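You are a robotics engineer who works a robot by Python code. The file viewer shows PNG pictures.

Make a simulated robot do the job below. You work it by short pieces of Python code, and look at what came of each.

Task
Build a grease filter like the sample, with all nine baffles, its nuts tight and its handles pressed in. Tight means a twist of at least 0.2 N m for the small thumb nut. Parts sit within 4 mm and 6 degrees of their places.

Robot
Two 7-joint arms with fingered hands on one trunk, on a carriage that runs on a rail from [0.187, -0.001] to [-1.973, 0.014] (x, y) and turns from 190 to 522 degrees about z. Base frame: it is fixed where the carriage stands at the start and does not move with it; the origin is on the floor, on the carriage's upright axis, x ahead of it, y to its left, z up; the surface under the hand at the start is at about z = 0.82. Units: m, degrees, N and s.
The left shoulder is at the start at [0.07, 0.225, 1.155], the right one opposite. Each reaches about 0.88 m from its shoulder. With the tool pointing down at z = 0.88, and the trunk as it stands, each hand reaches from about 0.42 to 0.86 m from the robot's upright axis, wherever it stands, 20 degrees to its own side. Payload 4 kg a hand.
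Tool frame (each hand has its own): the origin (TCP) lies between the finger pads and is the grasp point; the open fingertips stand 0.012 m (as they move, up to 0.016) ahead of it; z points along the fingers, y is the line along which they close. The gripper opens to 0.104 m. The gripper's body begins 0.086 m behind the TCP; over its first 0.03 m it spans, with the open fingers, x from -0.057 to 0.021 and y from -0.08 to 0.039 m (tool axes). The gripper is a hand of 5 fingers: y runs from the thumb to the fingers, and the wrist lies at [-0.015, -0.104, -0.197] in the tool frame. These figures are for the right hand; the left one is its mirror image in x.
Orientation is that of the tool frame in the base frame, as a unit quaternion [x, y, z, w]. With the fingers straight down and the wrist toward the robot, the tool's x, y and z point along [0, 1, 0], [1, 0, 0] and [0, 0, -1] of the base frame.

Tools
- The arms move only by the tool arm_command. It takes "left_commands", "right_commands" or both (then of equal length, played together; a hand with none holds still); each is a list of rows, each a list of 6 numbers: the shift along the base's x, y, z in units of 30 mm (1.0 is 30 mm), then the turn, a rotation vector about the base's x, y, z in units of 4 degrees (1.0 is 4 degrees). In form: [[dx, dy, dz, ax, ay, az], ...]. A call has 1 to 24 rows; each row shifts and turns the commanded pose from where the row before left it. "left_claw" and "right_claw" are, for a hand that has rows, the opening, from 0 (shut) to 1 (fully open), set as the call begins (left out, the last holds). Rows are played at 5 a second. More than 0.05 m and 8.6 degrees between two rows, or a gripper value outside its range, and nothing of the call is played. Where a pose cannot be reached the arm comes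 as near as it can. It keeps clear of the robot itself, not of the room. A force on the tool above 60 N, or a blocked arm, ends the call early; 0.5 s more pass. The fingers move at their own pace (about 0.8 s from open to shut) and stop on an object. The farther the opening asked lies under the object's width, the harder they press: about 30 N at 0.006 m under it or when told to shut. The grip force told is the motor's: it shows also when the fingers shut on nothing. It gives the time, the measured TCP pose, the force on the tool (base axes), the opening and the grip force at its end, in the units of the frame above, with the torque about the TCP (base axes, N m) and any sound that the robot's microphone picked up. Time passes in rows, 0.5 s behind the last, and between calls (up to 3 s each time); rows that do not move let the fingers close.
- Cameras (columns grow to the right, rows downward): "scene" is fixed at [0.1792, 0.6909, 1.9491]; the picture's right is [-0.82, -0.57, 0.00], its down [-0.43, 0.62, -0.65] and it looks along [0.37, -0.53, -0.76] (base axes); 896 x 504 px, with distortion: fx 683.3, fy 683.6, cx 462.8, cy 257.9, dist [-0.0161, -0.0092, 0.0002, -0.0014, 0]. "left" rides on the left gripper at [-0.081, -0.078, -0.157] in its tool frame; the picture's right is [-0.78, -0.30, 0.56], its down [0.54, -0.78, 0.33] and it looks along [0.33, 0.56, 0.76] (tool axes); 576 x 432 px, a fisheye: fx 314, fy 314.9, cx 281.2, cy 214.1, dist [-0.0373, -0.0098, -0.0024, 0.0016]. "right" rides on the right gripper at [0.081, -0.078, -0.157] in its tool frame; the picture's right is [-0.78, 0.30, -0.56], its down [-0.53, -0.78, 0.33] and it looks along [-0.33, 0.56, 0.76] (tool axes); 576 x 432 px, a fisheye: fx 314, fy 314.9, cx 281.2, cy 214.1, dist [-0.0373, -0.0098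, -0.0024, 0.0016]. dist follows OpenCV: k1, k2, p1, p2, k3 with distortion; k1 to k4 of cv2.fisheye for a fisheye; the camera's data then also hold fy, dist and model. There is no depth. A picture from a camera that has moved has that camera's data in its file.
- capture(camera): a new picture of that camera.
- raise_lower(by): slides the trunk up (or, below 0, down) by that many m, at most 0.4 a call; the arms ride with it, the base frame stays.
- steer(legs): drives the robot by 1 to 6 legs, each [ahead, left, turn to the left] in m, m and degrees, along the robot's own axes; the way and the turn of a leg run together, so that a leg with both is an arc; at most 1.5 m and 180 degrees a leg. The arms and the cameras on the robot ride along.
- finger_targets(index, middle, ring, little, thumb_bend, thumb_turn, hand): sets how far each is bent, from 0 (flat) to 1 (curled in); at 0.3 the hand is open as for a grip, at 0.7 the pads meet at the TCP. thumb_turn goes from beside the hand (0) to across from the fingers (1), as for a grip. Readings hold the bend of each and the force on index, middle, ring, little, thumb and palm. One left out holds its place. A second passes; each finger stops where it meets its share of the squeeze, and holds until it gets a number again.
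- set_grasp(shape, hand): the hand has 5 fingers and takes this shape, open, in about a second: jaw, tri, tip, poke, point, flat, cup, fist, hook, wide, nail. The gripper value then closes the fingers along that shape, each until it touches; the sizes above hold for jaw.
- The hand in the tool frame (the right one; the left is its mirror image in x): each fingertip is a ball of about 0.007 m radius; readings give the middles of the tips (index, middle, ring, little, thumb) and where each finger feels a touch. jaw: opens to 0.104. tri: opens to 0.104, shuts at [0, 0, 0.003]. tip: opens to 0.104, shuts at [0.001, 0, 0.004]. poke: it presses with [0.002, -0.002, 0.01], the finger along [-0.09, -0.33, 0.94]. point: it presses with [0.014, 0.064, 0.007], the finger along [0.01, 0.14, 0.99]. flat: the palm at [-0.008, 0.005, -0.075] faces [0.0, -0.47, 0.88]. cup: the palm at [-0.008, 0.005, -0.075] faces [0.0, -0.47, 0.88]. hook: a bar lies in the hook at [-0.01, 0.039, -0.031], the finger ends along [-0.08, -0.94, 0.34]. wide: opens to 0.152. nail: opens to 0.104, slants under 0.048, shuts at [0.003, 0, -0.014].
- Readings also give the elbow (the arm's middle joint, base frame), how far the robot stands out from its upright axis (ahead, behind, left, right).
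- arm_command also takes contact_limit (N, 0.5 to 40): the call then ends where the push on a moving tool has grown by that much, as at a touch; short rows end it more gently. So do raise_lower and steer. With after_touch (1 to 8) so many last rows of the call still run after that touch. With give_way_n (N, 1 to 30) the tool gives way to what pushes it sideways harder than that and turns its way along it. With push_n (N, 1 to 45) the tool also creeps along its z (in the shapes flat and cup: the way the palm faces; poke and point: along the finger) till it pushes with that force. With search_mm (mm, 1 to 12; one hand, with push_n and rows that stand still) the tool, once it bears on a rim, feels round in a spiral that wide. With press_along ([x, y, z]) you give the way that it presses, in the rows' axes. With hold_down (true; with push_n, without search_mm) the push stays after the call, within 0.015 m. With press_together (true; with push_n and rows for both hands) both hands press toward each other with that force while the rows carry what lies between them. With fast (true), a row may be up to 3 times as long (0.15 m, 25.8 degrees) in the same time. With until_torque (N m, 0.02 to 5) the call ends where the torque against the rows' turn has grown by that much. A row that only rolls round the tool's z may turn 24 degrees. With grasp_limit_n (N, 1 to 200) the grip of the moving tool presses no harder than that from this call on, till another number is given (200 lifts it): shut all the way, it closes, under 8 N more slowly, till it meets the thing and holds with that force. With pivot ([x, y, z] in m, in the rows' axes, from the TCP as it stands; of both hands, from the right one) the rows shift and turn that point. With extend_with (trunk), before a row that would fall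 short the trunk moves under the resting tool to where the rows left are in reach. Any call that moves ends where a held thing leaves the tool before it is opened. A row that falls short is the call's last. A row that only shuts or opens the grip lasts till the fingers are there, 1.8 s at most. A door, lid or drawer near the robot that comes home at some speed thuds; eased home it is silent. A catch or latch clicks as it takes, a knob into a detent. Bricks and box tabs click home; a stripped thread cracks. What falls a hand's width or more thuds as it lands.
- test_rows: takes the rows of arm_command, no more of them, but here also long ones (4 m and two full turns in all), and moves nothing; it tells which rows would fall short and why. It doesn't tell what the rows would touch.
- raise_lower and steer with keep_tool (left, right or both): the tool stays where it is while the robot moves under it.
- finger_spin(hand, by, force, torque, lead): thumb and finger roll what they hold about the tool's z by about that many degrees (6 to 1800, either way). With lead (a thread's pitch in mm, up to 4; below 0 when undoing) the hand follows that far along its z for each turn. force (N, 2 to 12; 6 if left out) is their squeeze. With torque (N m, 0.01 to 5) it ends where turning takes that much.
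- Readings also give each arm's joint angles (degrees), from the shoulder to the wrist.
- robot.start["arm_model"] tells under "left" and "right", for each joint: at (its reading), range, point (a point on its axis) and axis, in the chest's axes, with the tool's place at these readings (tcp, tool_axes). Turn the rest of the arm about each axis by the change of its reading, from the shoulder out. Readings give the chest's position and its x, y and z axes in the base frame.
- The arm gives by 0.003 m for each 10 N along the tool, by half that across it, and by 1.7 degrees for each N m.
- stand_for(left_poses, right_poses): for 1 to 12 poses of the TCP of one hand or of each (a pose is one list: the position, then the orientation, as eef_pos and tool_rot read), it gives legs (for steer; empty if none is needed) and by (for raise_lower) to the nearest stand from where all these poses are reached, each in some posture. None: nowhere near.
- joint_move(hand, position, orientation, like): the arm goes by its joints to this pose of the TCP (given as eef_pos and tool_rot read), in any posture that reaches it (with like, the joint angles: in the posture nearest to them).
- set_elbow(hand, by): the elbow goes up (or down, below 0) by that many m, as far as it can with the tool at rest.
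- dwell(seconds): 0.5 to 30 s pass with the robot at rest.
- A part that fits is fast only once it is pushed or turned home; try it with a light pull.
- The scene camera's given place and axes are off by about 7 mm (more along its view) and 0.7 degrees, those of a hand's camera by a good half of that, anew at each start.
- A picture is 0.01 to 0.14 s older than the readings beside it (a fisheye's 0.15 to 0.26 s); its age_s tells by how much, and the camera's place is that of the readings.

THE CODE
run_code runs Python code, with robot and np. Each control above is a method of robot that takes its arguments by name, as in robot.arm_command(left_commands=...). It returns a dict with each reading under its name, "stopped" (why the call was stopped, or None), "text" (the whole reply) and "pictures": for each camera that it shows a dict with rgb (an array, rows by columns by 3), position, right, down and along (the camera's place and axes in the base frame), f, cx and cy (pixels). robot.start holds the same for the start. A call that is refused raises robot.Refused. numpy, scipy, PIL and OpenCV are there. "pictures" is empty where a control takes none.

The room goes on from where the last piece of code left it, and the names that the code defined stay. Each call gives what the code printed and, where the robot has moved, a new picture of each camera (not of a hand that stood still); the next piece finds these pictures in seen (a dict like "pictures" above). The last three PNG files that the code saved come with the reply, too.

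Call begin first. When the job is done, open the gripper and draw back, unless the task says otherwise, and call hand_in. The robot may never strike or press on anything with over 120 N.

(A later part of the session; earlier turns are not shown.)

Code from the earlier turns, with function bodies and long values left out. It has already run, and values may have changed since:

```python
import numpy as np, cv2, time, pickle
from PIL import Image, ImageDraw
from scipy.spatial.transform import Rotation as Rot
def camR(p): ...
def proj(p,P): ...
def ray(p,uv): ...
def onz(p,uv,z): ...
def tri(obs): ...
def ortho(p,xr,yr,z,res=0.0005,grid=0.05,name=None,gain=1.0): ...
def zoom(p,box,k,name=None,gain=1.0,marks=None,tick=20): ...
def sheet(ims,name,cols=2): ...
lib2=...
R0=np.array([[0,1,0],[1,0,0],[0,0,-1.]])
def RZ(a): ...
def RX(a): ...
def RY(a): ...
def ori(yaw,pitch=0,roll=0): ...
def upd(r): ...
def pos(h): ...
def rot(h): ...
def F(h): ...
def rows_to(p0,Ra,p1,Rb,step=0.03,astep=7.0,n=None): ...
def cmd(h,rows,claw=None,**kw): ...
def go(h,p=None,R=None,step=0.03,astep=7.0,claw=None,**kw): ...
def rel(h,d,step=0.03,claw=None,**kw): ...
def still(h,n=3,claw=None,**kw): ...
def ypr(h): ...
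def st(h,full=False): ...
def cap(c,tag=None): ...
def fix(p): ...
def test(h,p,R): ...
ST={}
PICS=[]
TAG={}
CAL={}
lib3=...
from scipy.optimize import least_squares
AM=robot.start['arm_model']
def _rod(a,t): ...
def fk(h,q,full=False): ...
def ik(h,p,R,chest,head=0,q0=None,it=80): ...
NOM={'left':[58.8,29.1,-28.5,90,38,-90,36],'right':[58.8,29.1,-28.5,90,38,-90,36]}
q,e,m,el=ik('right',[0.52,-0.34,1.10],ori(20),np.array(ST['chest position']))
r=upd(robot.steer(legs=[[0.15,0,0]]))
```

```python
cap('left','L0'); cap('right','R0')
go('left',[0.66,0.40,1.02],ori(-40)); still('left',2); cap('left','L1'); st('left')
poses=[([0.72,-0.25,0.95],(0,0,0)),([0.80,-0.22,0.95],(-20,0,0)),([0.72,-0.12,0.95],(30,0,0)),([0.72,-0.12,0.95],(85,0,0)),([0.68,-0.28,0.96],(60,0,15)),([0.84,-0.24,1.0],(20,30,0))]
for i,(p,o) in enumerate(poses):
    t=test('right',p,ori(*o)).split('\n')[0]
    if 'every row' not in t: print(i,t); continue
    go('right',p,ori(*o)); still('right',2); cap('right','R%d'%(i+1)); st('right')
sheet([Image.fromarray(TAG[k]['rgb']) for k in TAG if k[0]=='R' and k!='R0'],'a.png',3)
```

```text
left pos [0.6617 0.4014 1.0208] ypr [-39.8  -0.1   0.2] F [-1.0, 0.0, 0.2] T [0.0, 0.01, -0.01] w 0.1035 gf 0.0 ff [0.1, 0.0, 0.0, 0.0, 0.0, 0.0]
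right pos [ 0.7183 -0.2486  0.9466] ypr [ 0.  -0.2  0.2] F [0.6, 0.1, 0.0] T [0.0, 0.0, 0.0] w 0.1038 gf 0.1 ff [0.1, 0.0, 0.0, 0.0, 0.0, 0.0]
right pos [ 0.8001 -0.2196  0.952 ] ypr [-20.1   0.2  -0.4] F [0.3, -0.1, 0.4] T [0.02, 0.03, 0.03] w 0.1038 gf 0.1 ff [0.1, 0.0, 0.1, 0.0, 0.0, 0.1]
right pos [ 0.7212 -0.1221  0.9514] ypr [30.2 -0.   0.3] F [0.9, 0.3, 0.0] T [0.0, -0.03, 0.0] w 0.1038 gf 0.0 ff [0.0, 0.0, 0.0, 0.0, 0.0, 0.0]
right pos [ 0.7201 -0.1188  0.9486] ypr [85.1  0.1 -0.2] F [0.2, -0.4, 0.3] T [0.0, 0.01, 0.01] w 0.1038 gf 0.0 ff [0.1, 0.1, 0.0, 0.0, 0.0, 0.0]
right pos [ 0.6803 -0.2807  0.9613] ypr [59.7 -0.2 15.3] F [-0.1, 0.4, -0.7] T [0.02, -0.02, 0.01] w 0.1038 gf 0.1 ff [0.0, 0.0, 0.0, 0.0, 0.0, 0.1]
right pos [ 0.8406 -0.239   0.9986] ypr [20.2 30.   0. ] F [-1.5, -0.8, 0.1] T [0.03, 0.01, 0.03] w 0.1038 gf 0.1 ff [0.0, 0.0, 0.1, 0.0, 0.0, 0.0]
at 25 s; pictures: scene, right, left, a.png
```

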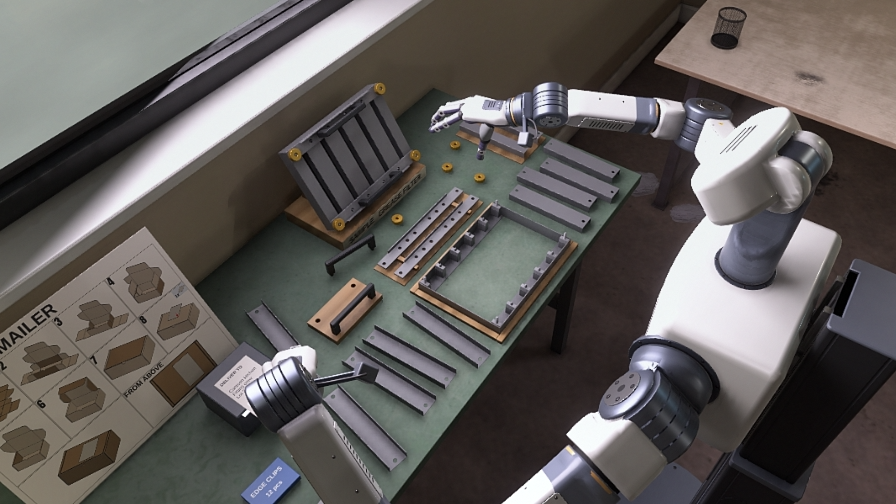

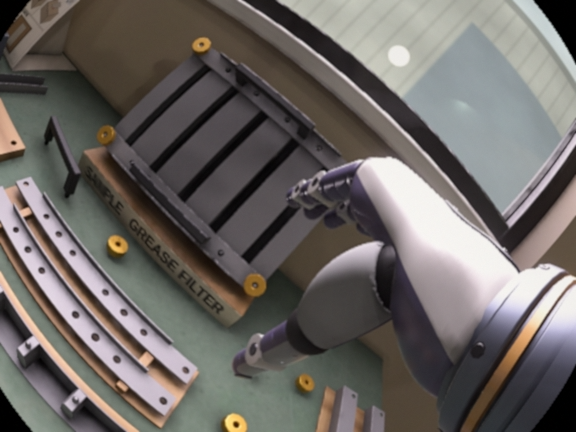

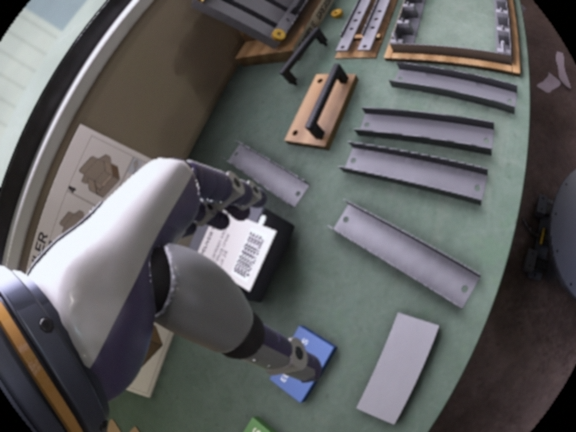

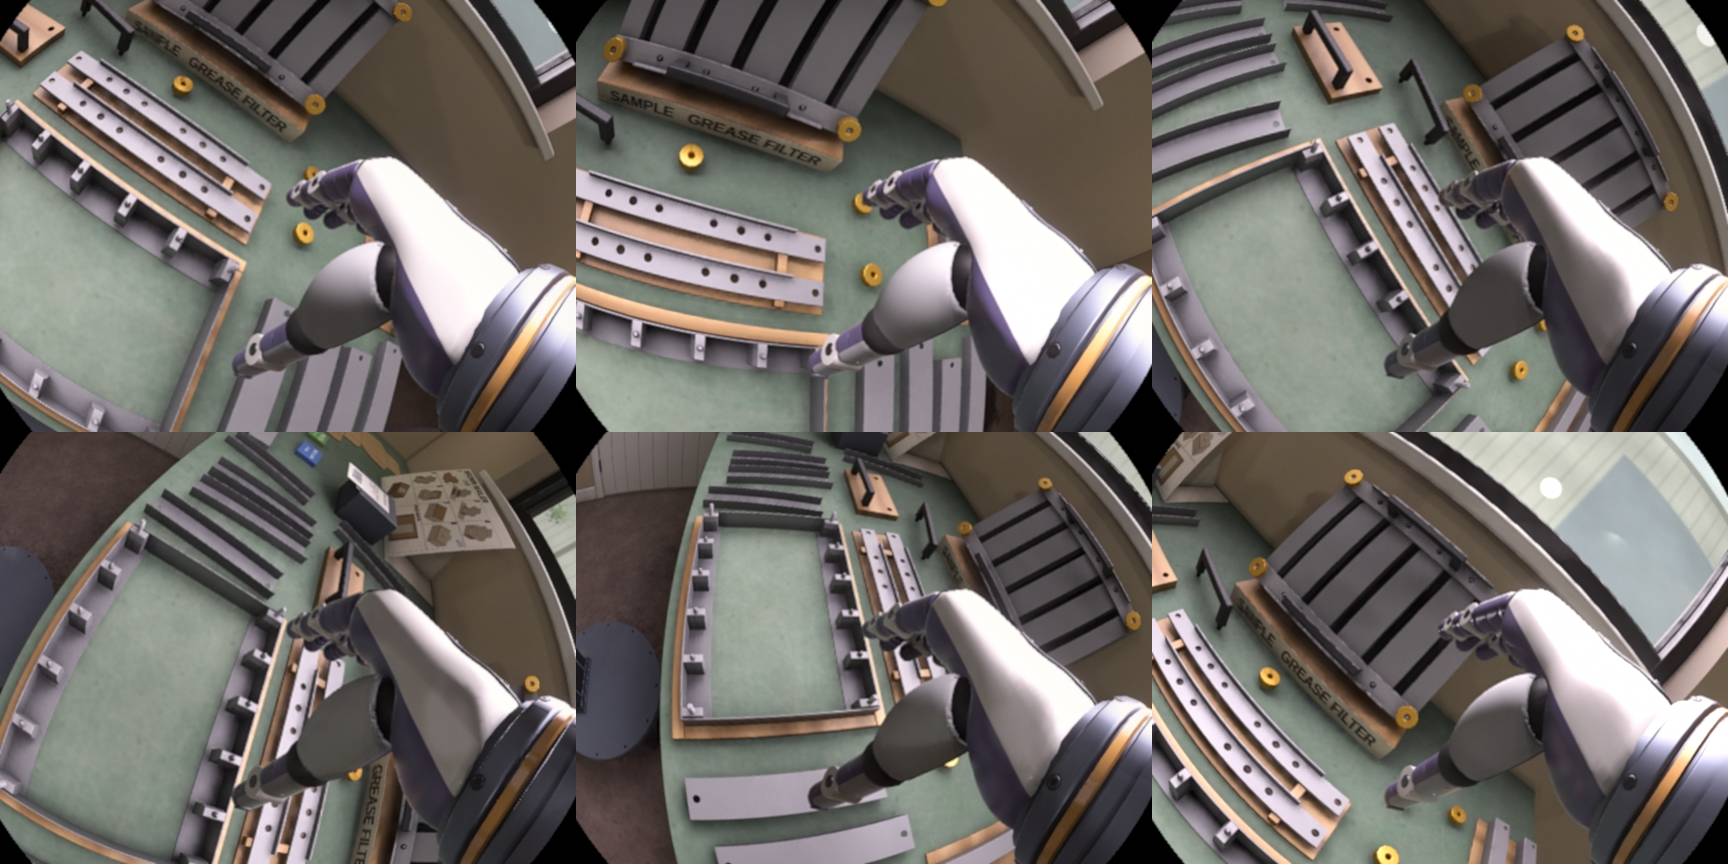

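```python
zoom(TAG['R6'],(70,20,370,330),4,'a.png',1.9)
zoom(TAG['R2'],(0,0,380,200),4,'b.png',1.7)
zoom(TAG['R1'],(0,40,290,330),4,'c.png',1.1)
```

```text
at 25 s; pictures: a.png, b.png, c.png
```

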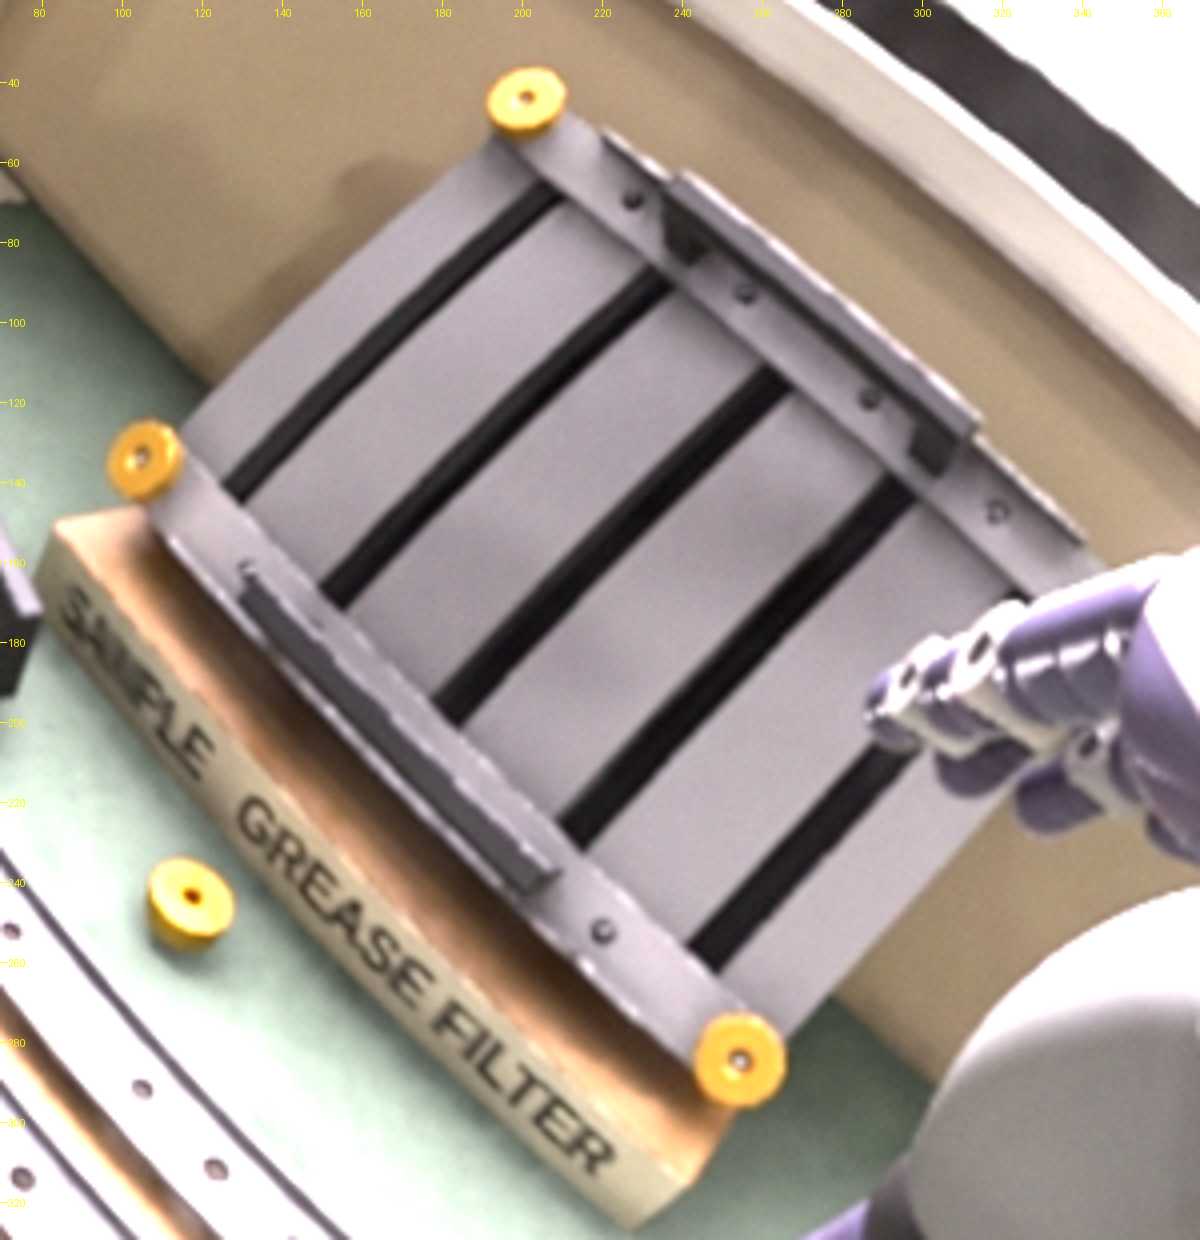

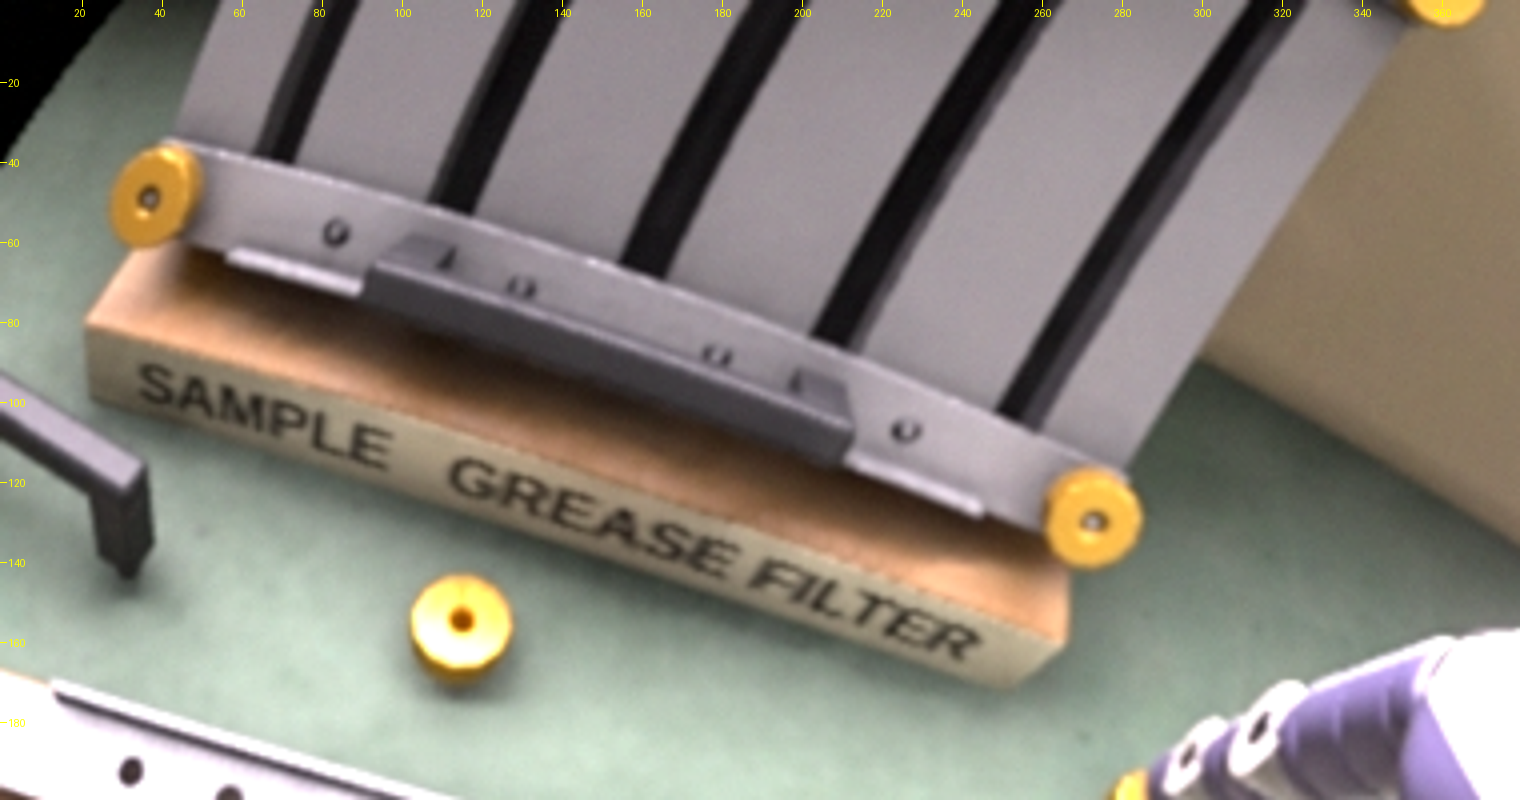

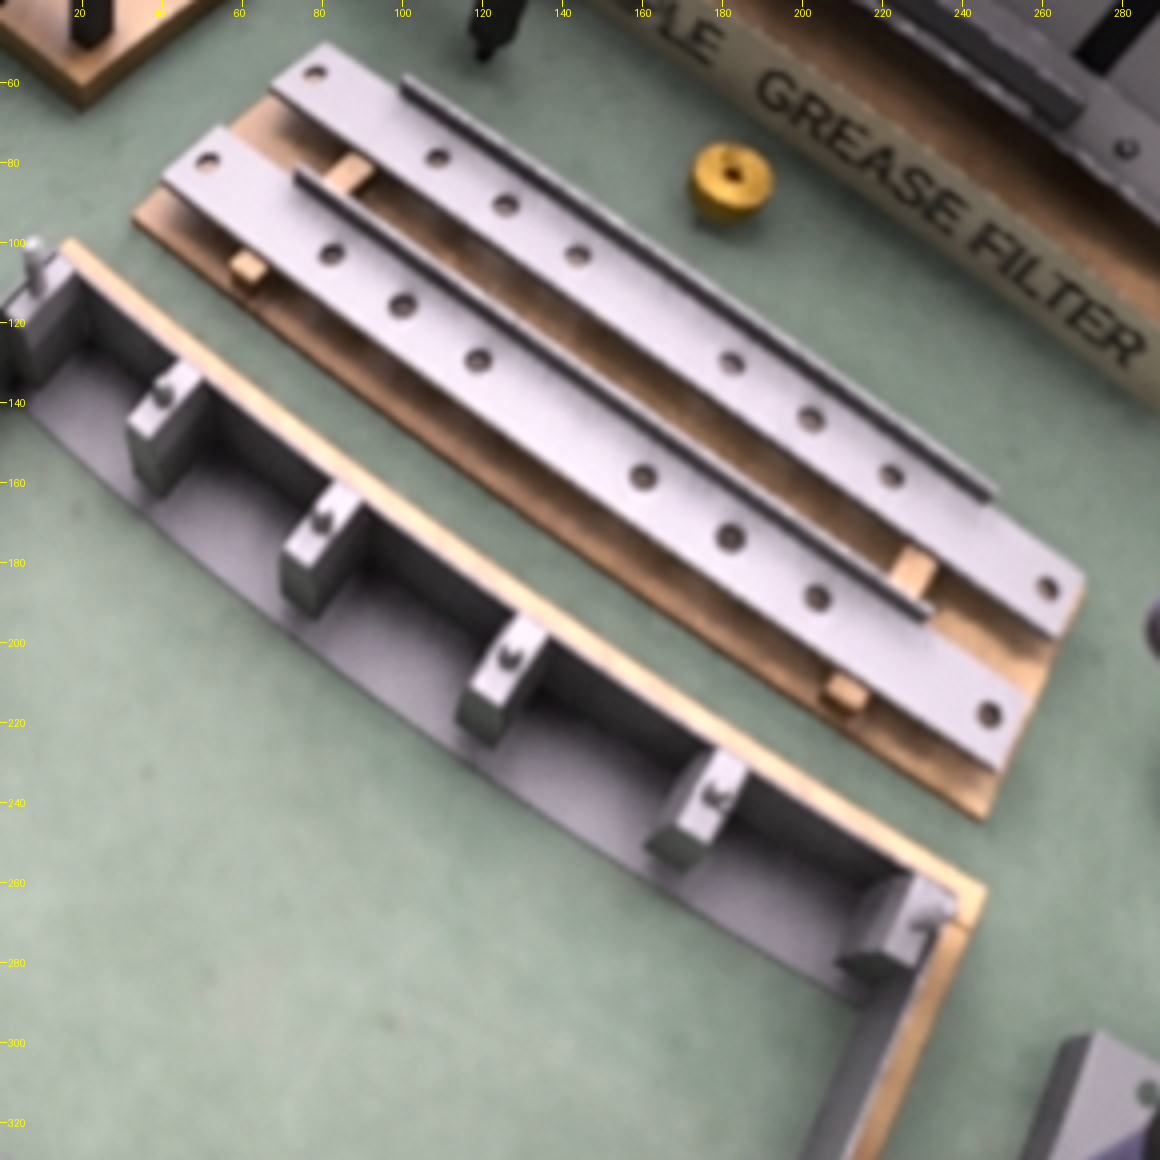

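```python
def survey(h,poses,pre):
    out=[]
    for i,(p,o) in enumerate(poses):
        t=test(h,p,ori(*o)).split('\n')[0]
        if 'every row' not in t: print(i,t); continue
        go(h,p,ori(*o)); still(h,2); out.append(cap(h,pre+str(i))); print(pre+str(i),np.round(pos(h),4),ypr(h))
    return out
A=survey('right',[([0.84,-0.40,0.97],(-30,10,0)),([0.86,-0.56,0.96],(-25,15,0)),([0.70,-0.55,0.95],(0,0,0)),([0.66,-0.45,0.97],(50,0,0))],'RA')
go('right',[0.62,-0.45,1.08],ori(40))
B=survey('left',[([0.72,0.22,0.97],(-20,0,0)),([0.84,0.26,0.98],(20,10,0)),([0.78,0.08,0.96],(0,0,0)),([0.78,-0.04,0.96],(15,0,0)),([0.70,-0.08,0.95],(-35,0,0)),([0.72,-0.05,0.96],(-85,0,0)),([0.68,0.08,0.97],(-60,0,-15)),([0.82,0.06,1.0],(-20,30,0))],'LA')
sheet([Image.fromarray(p['rgb']) for p in A],'a.png',2)
sheet([Image.fromarray(p['rgb']) for p in B],'b.png',3)
```

```text
RA0 [ 0.8379 -0.4019  0.9692] [-29.8   9.9  -0.5]
RA1 [ 0.8595 -0.5577  0.9606] [-25.   14.9   0.1]
RA2 [ 0.7023 -0.5501  0.9494] [-0.   0.2  0.2]
RA3 [ 0.6606 -0.4517  0.9722] [50.1 -0.1 -0.1]
LA0 [0.7205 0.2198 0.9691] [-20.1   0.1  -0.2]
LA1 [0.839  0.2589 0.98  ] [19.6 10.   0.5]
LA2 [0.7818 0.0798 0.9601] [ 0.5  0.2 -0.3]
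LA3 [ 0.7776 -0.0373  0.9587] [14.7 -0.1  0.2]
LA4 [ 0.7016 -0.0807  0.9519] [-35.    0.1   0.1]
LA5 [ 0.7192 -0.0529  0.9595] [-85.   -0.1   0. ]
LA6 [0.6799 0.0825 0.9698] [-59.7  -0.3 -15. ]
LA7 [0.8208 0.0612 0.9986] [-20.5  30.2  -0. ]
at 55 s; pictures: scene, right, left, a.png, b.png
```

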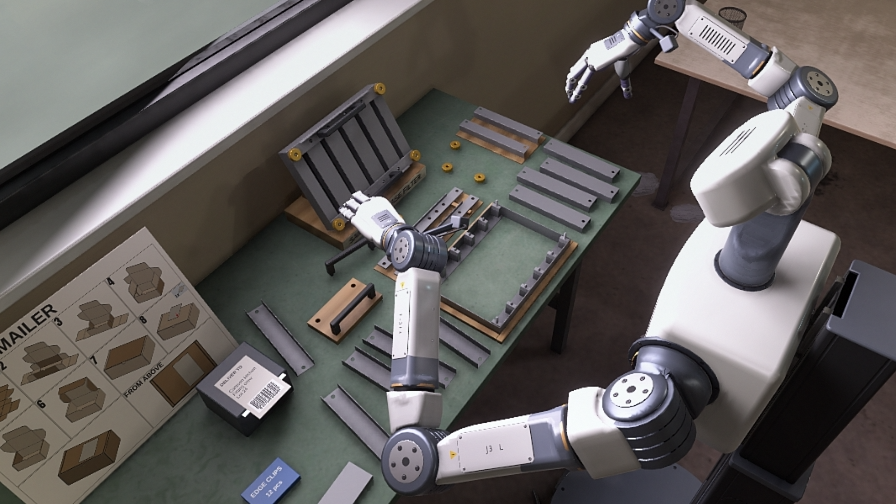

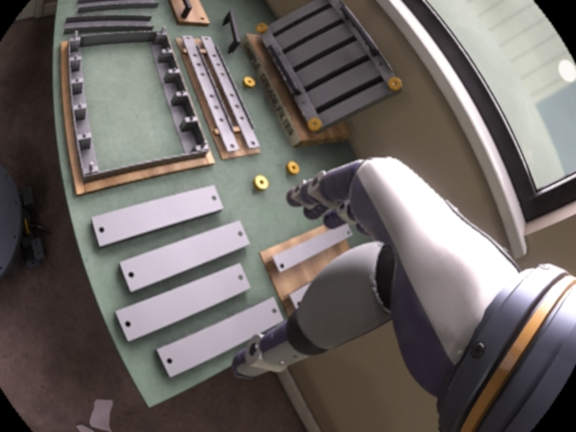

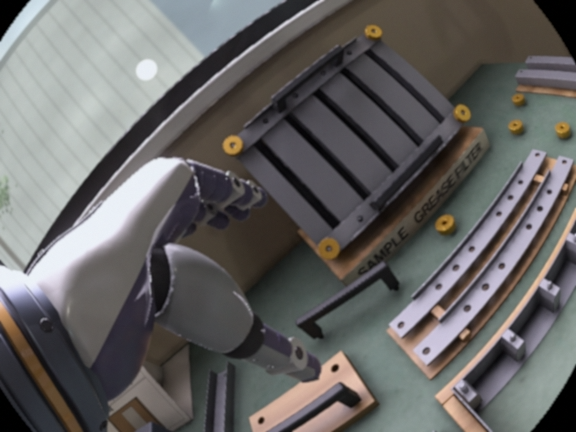

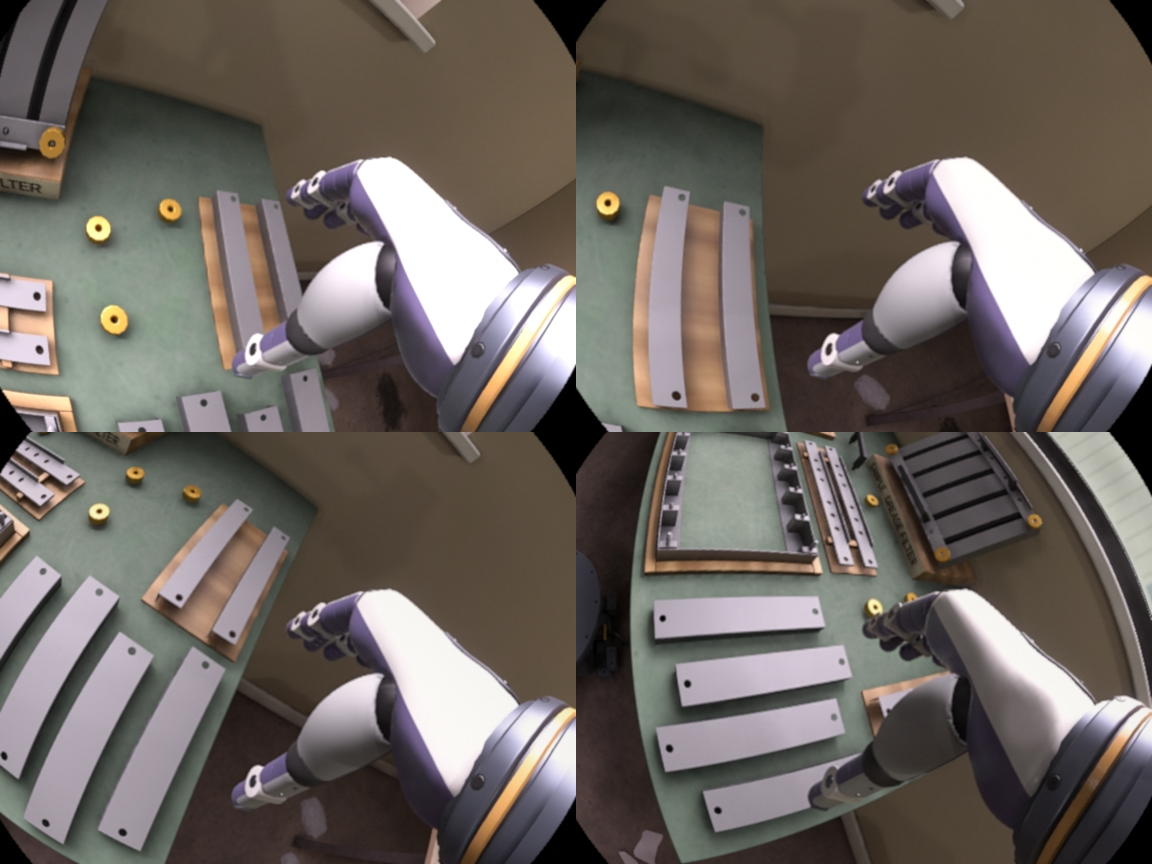

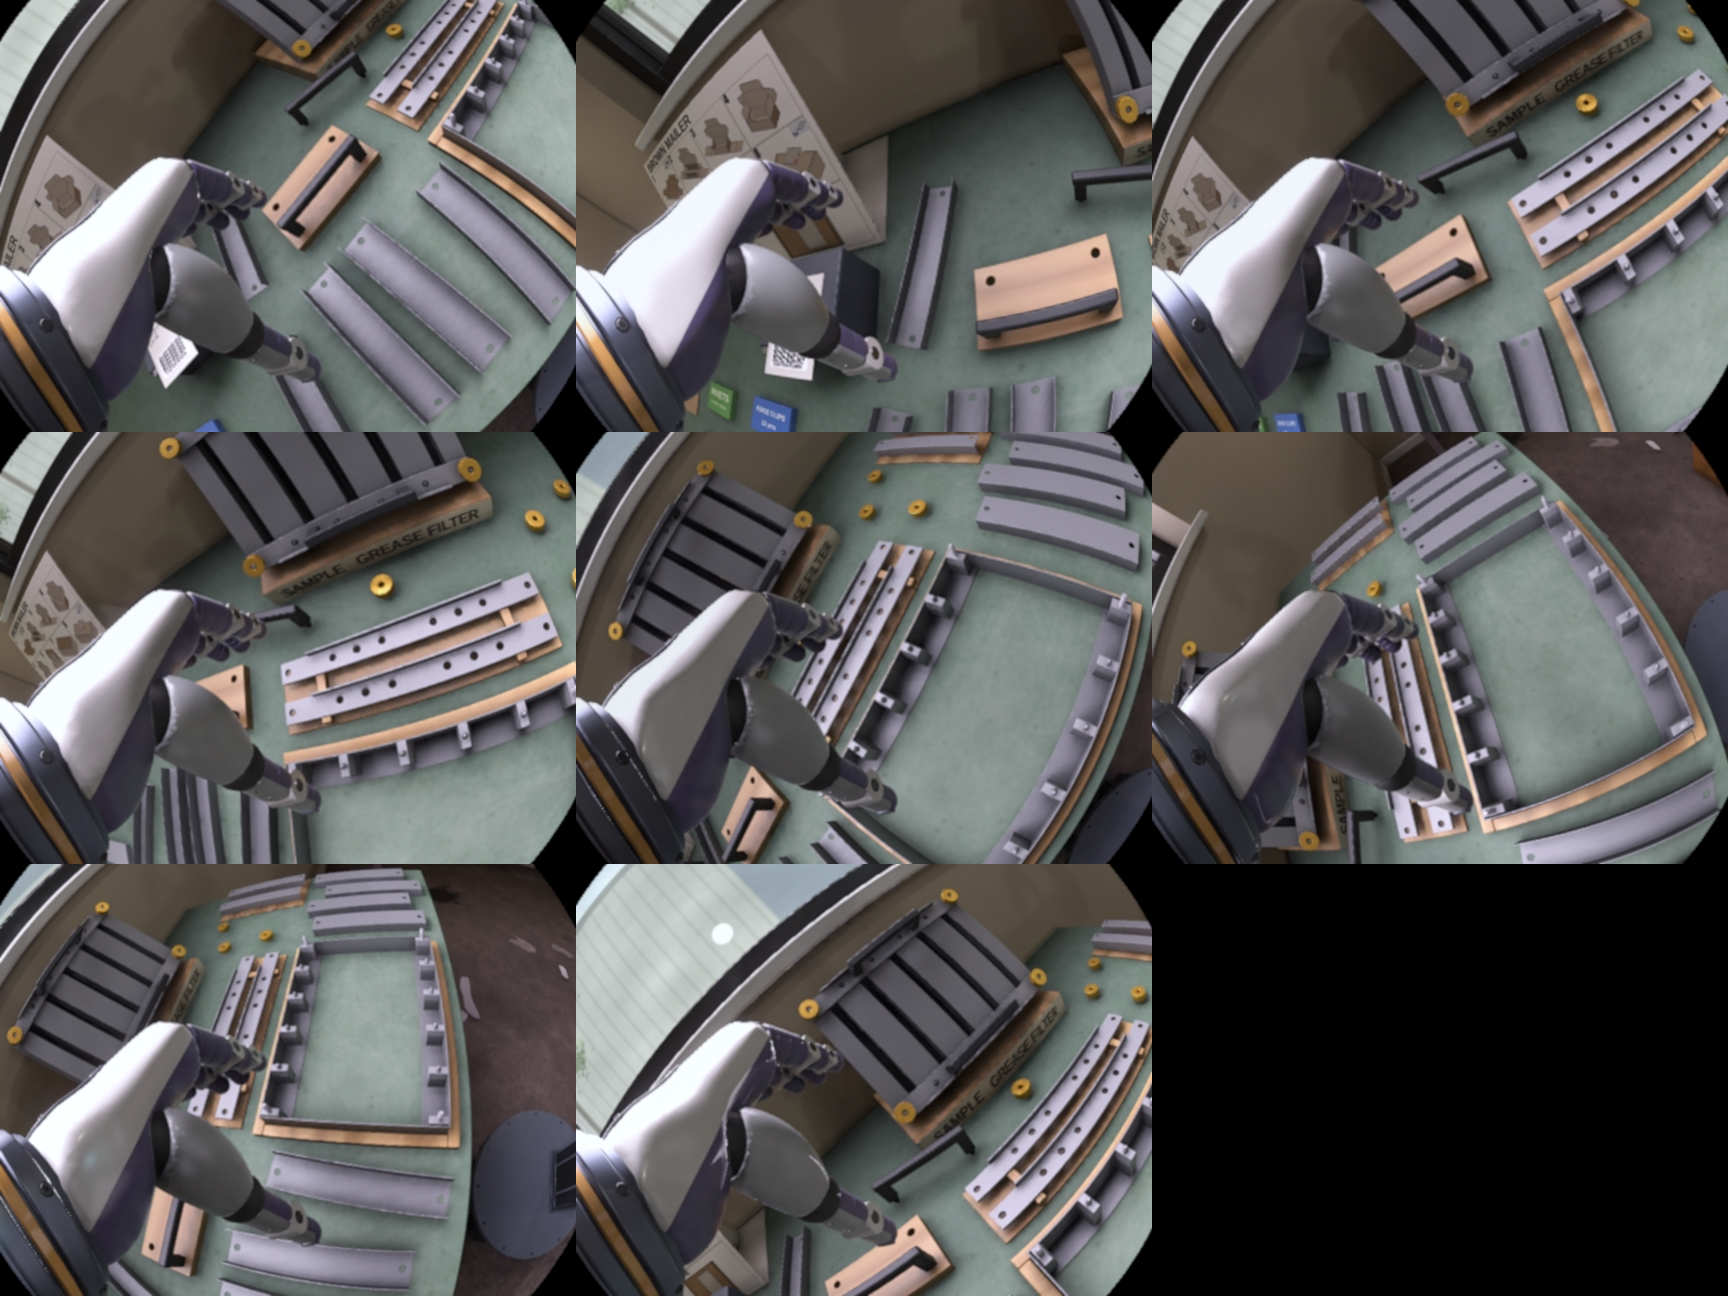

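```python
lib4=r'''
HMASK=np.array([(280,195),(300,170),(360,150),(400,150),(520,262),(576,255),(576,432),(430,432),(430,395),(385,330),(330,355),(270,375),(228,382),(226,350),(290,305),(310,265),(340,235),(290,222)],np.float32)
def masked(p,uv,m=6):
    if p['cam']=='scene': return not(5<uv[0]<890 and 5<uv[1]<499)
    if not(8<uv[0]<568 and 8<uv[1]<424): return True
    if np.hypot(uv[0]-281,uv[1]-214)>305: return True
    u=uv[0] if p['cam']=='right' else 2*281.2-uv[0]
    return cv2.pointPolygonTest(HMASK,(float(u),float(uv[1])),True)>-m
def patch(p,X,half,res,e1=(1,0,0),e2=(0,1,0)):
    n=int(round(half/res)); a=np.arange(-n,n+1)*res
    A,B=np.meshgrid(a,a,indexing='ij'); P=np.array(X)+A[...,None]*np.array(e1)+B[...,None]*np.array(e2)
    uv=proj(p,P).astype(np.float32)
    return cv2.remap(np.ascontiguousarray(p['rgb']).astype(np.float32),uv[...,0],uv[...,1],cv2.INTER_CUBIC),P
def finddot(p,X,rad=0.0035,search=0.006,ring=0.0065,e1=(1,0,0),e2=(0,1,0),ch=None):
    res=0.0002
    im,P=patch(p,X,search+ring,res,e1,e2)
    g=im.mean(2) if ch is None else im@np.array(ch,np.float32)
    n=int(round(ring/res)); a=np.arange(-n,n+1)*res; r=np.hypot(*np.meshgrid(a,a))
    T=np.clip((r-rad)/0.0016+.5,0,1).astype(np.float32); M=(r<=ring).astype(np.float32)
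    T0=(T-(T*M).sum()/M.sum())*M
    num=cv2.matchTemplate(g,T0,cv2.TM_CCORR); s1=cv2.matchTemplate(g,M,cv2.TM_CCORR); s2=cv2.matchTemplate(g*g,M,cv2.TM_CCORR)
    ncc=num/np.sqrt(np.maximum(s2-s1*s1/M.sum(),1e-3)*(T0*T0).sum())
    i,j=np.unravel_index(np.argmax(ncc),ncc.shape)
    if i in(0,ncc.shape[0]-1) or j in(0,ncc.shape[1]-1): return None,0,None
    Q=P[i+n,j+n]; return proj(p,Q),float(ncc[i,j]),Q
'''
open('lib4.py','w').write(lib4); exec(lib4)
p=TAG['R1']
cl=[(207,160),(332,253),(403,305),(478,359),(643,477),(731,537),(818,597),(989,715),(315,72),(437,157),(506,204),(578,254),(732,363),(811,418),(891,475),(1047,587)]
uv=np.array(cl)/4+[0,40]-.5
X0,e=tri([(p,uv[7]),(TAG['R2'],(817-576,293))]); print(X0,e)
FE={}
for i,u in enumerate(uv): FE['s%d'%i]=onz(p,u,X0[2])
p=TAG['RA2']
for n,u in dict(u2f=(100,591-432),u3f=(132,651-432),u4f=(205,665-432),u3n=(45,823-432),u4n=(122,832-432),u1f=(43,571-432)).items(): FE[n]=onz(p,u,0.836)
p=TAG['RA3']
for n,u in dict(u1n=(662-576,618-432),u2n=(688-576,684-432)).items(): FE[n]=onz(p,u,0.836)
p=TAG['RA1']
for n,u in dict(c1f=(681-576,197),c2f=(743-576,213),c1n=(676-576,395),c2n=(754-576,397)).items(): FE[n]=onz(p,u,0.84)
p=TAG['LA1']
for n,u in dict(h1=(990-576,281),h2=(1095-576,253)).items(): FE[n]=onz(p,u,0.835)
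p=TAG['L0']
for n,u in dict(l1f=(462,251),l1n=(508,387),l2f=(387,271),l2n=(444,400),l3f=(345,297),l3n=(394,422),l5f=(276,177),l5n=(289,277)).items(): FE[n]=onz(p,u,0.821)
p=TAG['L1']
for n,u in dict(l4f=(345,219),l4n=(465,287)).items(): FE[n]=onz(p,u,0.821)
for k,v in FE.items(): print(k,np.round(v,4))
```

```text
[ 0.80527973 -0.25101859  0.8374074 ] [array([ 0.1, -0. ]), array([-0.1,  0. ])]
s0 [0.8086 0.0203 0.8374]
s1 [ 0.8079 -0.0346  0.8374]
s2 [ 0.8076 -0.0618  0.8374]
s3 [ 0.8073 -0.0885  0.8374]
s4 [ 0.8065 -0.1428  0.8374]
s5 [ 0.8065 -0.1701  0.8374]
s6 [ 0.8062 -0.197   0.8374]
s7 [ 0.8052 -0.2509  0.8374]
s8 [0.8538 0.0198 0.8374]
s9 [ 0.8529 -0.0347  0.8374]
s10 [ 0.8528 -0.062   0.8374]
s11 [ 0.8525 -0.089   0.8374]
s12 [ 0.8517 -0.1434  0.8374]
s13 [ 0.8516 -0.1701  0.8374]
s14 [ 0.8513 -0.1971  0.8374]
s15 [ 0.8506 -0.2509  0.8374]
u2f [ 0.7556 -0.3933  0.836 ]
u3f [ 0.7242 -0.4534  0.836 ]
u4f [ 0.7524 -0.5205  0.836 ]
u3n [ 0.5455 -0.4498  0.836 ]
u4n [ 0.5751 -0.5137  0.836 ]
u1f [ 0.7364 -0.3284  0.836 ]
u1n [ 0.5596 -0.3287  0.836 ]
u2n [ 0.5788 -0.3964  0.836 ]
c1f [ 0.9755 -0.4656  0.84  ]
c2f [ 0.9739 -0.534   0.84  ]
c1n [ 0.7937 -0.4651  0.84  ]
c2n [ 0.7931 -0.5313  0.84  ]
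h1 [0.8703 0.2139 0.835 ]
h2 [0.8701 0.1043 0.835 ]
l1f [0.7334 0.0773 0.821 ]
l1n [0.5503 0.0955 0.821 ]
l2f [0.7638 0.1739 0.821 ]
l2n [0.5777 0.1731 0.821 ]
l3f [0.761  0.2398 0.821 ]
l3n [0.5764 0.2409 0.821 ]
l5f [1.004  0.2682 0.821 ]
l5n [0.8288 0.308  0.821 ]
l4f [0.7478 0.319  0.821 ]
l4n [0.5703 0.3496 0.821 ]
at 55 s; pictures: none, as the robot has not moved
```

```python
sc=cap('scene','S1')
def collect(FE,pics,search,thr=0.75):
    obs=[]
    for p in pics:
        for k,X in FE.items():
            u=proj(p,X)
            if masked(p,u): continue
            v=X-p['position']; d=np.linalg.norm(v)
            if p['cam']!='scene' and (d>0.55 or -v[2]/d<0.45): continue
            if np.dot(v,p['along'])<0: continue
            uv,s,Q=finddot(p,X,search=search,rad=0.004 if k[0]=='h' else 0.0033)
            if uv is not None and s>thr: obs.append((p['id'],k,uv,s))
    return obs
def BA(obs,FE,pics,sp=0.0004,sr=0.0012):
    cams=['right','left','scene']; keys=[k for k in FE if sum(o[1]==k for o in obs)>=2]
    obs=[o for o in obs if o[1] in keys]; ids=sorted({o[0] for o in obs})
    x0=np.r_[np.concatenate([np.r_[CAL[c]] if c in CAL else np.zeros(6) for c in cams]),np.concatenate([FE[k] for k in keys]),np.zeros(6*len(ids))]
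    nk=len(keys); by={i:([keys.index(o[1]) for o in obs if o[0]==i],np.array([o[2] for o in obs if o[0]==i])) for i in ids}
    def camof(x,j,i):
        p=PICS[i]; c=cams.index(p['cam']); e=x[18+3*nk+6*j:18+3*nk+6*j+6]
        Rr=camR(p['raw']); q=dict(p); q['position']=p['raw']['position']+Rr.T@x[6*c:6*c+3]
        Rn=Rot.from_rotvec(x[6*c+3:6*c+6]).as_matrix()@Rr
        if p['cam']!='scene':
            E=Rot.from_rotvec(e[3:]).as_matrix(); q['position']=p['tp']+E@(q['position']-p['tp'])+e[:3]; Rn=Rn@E.T
        q['right'],q['down'],q['along']=Rn; return q
    def f(x,raw=False):
        X=x[18:18+3*nk].reshape(-1,3); r=[]
        for j,i in enumerate(ids):
            r.append(((proj(camof(x,j,i),X[by[i][0]])-by[i][1])/0.25).ravel())
        if raw: return r
        r=np.concatenate(r); r=np.sign(r)*np.sqrt(2*4*(np.sqrt(1+r*r/4)-1))
        E=x[18+3*nk:].reshape(-1,6); C=x[:18].reshape(3,6)
        return np.r_[r,(E[:,:3]/sp).ravel(),(E[:,3:]/sr).ravel(),(C[:,:3]/0.007).ravel(),(C[:,3:]/0.012).ravel()]
    s=least_squares(f,x0,x_scale=0.001,max_nfev=30); x=s.x
    for c in range(3): CAL[cams[c]]=(x[6*c:6*c+3],x[6*c+3:6*c+6])
    for i,k in enumerate(keys): FE[k]=x[18+3*i:21+3*i]
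    for p in PICS: fix(p)
    cov=np.linalg.inv(s.jac.T@s.jac); sd=np.sqrt(np.diag(cov))
    print('n',len(obs),'rms px',np.sqrt(np.mean(np.concatenate(f(x,True))**2))*.25)
    for c in range(3): print(cams[c],np.round(x[6*c:6*c+3]*1e3,2),np.round(np.degrees(x[6*c+3:6*c+6]),2),'sd',np.round(sd[6*c:6*c+3]*1e3,2),np.round(np.degrees(sd[6*c+3:6*c+6]),2))
    E=x[18+3*nk:].reshape(-1,6); print('pose corr rms mm',np.round(E[:,:3].std(0)*1e3,2),'deg',np.round(np.degrees(E[:,3:].std(0)),2))
    return {i:camof(x,j,i) for j,i in enumerate(ids)},dict(zip(keys,sd[18:18+3*nk].reshape(-1,3)))
t0=time.time()
hp=[p for p in PICS if p['cam']!='scene']
obs=collect(FE,hp,0.010); REF,SD=BA(obs,FE,hp)
obs=collect(FE,hp,0.004)+collect(FE,[sc],0.013); REF,SD=BA(obs,FE,hp)
obs=collect(FE,PICS,0.003); REF,SD=BA(obs,FE,hp)
print(time.time()-t0)
for k,v in FE.items(): print(k,np.round(v,4),sum(o[1]==k for o in obs),np.round(SD.get(k,np.zeros(3))*1e3,1))
```

```text
n 238 rms px 0.11058494726683117
right [-1.41 -0.37  0.02] [-0.16 -0.36  0.11] sd [0.48 0.48 0.47] [0.06 0.06 0.04]
left [ 5.7  -0.99  4.08] [-0.21 -0.51 -0.16] sd [0.57 0.56 0.5 ] [0.08 0.08 0.05]
scene [-0.  0. -0.] [ 0. -0. -0.] sd [7. 7. 7.] [0.69 0.69 0.69]
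pose corr rms mm [0.37 0.49 0.43] deg [0.05 0.03 0.03]
n 307 rms px 0.29341533187773766
right [-1.19 -0.29  0.09] [-0.15 -0.33  0.12] sd [0.45 0.45 0.45] [0.05 0.05 0.04]
left [ 5.49 -0.83  3.95] [-0.25 -0.57 -0.18] sd [0.46 0.46 0.46] [0.05 0.05 0.04]
scene [ 5.13 -1.17 -3.47] [ 0.09  0.29 -0.47] sd [2.44 2.37 1.4 ] [0.09 0.09 0.05]
pose corr rms mm [0.44 0.54 0.44] deg [0.05 0.04 0.04]
n 304 rms px 0.12119023424985323
right [-1.29 -0.23  0.14] [-0.15 -0.35  0.12] sd [0.45 0.45 0.45] [0.05 0.05 0.04]
left [ 5.5  -0.94  4.  ] [-0.24 -0.58 -0.18] sd [0.46 0.46 0.46] [0.05 0.05 0.04]
scene [ 2.85  0.01 -3.08] [ 0.05  0.22 -0.48] sd [2.43 2.36 1.39] [0.09 0.09 0.05]
pose corr rms mm [0.44 0.55 0.45] deg [0.05 0.03 0.04]
40.70449161529541
s0 [0.8083 0.0187 0.8387] 9 [0.3 0.3 0.7]
s1 [ 0.8084 -0.0353  0.8383] 12 [0.3 0.2 0.7]
s2 [ 0.8082 -0.0622  0.8385] 11 [0.3 0.2 0.7]
s3 [ 0.8081 -0.0892  0.8383] 13 [0.2 0.2 0.7]
s4 [ 0.8077 -0.1431  0.8383] 14 [0.2 0.2 0.7]
s5 [ 0.8076 -0.17    0.8383] 12 [0.3 0.2 0.7]
s6 [ 0.8074 -0.197   0.8381] 14 [0.3 0.2 0.7]
s7 [ 0.8067 -0.2511  0.838 ] 12 [0.3 0.2 0.7]
s8 [0.8534 0.0184 0.8386] 11 [0.3 0.3 0.7]
s9 [ 0.8533 -0.0356  0.8385] 10 [0.3 0.3 0.7]
s10 [ 0.8531 -0.0625  0.8387] 10 [0.3 0.2 0.7]
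s11 [ 0.853  -0.0895  0.8386] 9 [0.3 0.2 0.7]
s12 [ 0.8527 -0.1434  0.8385] 13 [0.3 0.2 0.7]
s13 [ 0.8526 -0.1703  0.8385] 14 [0.3 0.2 0.7]
s14 [ 0.8524 -0.1973  0.8383] 14 [0.3 0.2 0.7]
s15 [ 0.8518 -0.2513  0.8382] 13 [0.3 0.3 0.7]
u2f [ 0.7543 -0.3943  0.8386] 8 [0.3 0.3 0.7]
u3f [ 0.7248 -0.4536  0.8385] 7 [0.3 0.3 0.7]
u4f [ 0.7535 -0.5207  0.8386] 3 [0.4 0.4 0.9]
u3n [ 0.5488 -0.4511  0.8382] 5 [0.3 0.3 0.8]
u4n [ 0.5776 -0.5142  0.8386] 3 [0.3 0.4 1.1]
u1f [ 0.7362 -0.3304  0.8385] 6 [0.3 0.3 0.7]
u1n [ 0.5602 -0.3293  0.8383] 7 [0.3 0.3 0.7]
u2n [ 0.5783 -0.3958  0.8382] 5 [0.3 0.3 0.8]
c1f [ 0.9705 -0.4651  0.8487] 5 [0.5 0.4 0.8]
c2f [ 0.9701 -0.53    0.8487] 5 [0.6 0.5 0.9]
c1n [ 0.7943 -0.464   0.8482] 3 [0.4 0.3 0.9]
c2n [ 0.7941 -0.5291  0.8476] 3 [0.4 0.4 0.9]
h1 [0.8715 0.2071 0.8348] 9 [0.4 0.3 0.8]
h2 [0.8709 0.0992 0.8346] 10 [0.3 0.3 0.7]
l1f [0.7328 0.0781 0.8226] 6 [0.3 0.3 0.7]
l1n [0.5585 0.093  0.8244] 3 [0.5 0.4 2. ]
l2f [0.762  0.1717 0.8223] 7 [0.3 0.3 0.8]
l2n [0.5862 0.1649 0.8233] 5 [0.3 0.3 0.9]
l3f [0.7619 0.232  0.8223] 6 [0.3 0.3 0.8]
l3n [0.5764 0.2409 0.821 ] 0 [0. 0. 0.]
l5f [0.9979 0.2554 0.8229] 3 [0.8 0.5 1.2]
l5n [0.8281 0.2988 0.822 ] 4 [0.4 0.4 0.9]
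l4f [0.7478 0.319  0.821 ] 0 [0. 0. 0.]
l4n [0.5682 0.3453 0.7959] 1 [0. 0. 0.]
at 55 s; pictures: none, as the robot has not moved
```

```python
def P_(t): 
    p=TAG[t] if isinstance(t,str) else t
    return REF.get(p['id'],p)
pickle.dump((PICS,TAG,CAL,FE),open('state.pkl','wb'))
ims=[ortho(P_(t),(0.725,0.785),(-0.275,0.045),0.852,0.00025,0.02) for t in('R1','R2','R3','LA3','LA5')]
sheet(ims,'a.png',1)
ims=[ortho(P_(t),(0.545,0.605),(-0.275,0.045),0.852,0.00025,0.02) for t in('R3','R4','R5','LA4','LA5')]
sheet(ims,'b.png',1)
```

```text
at 55 s; pictures: a.png, b.png
```

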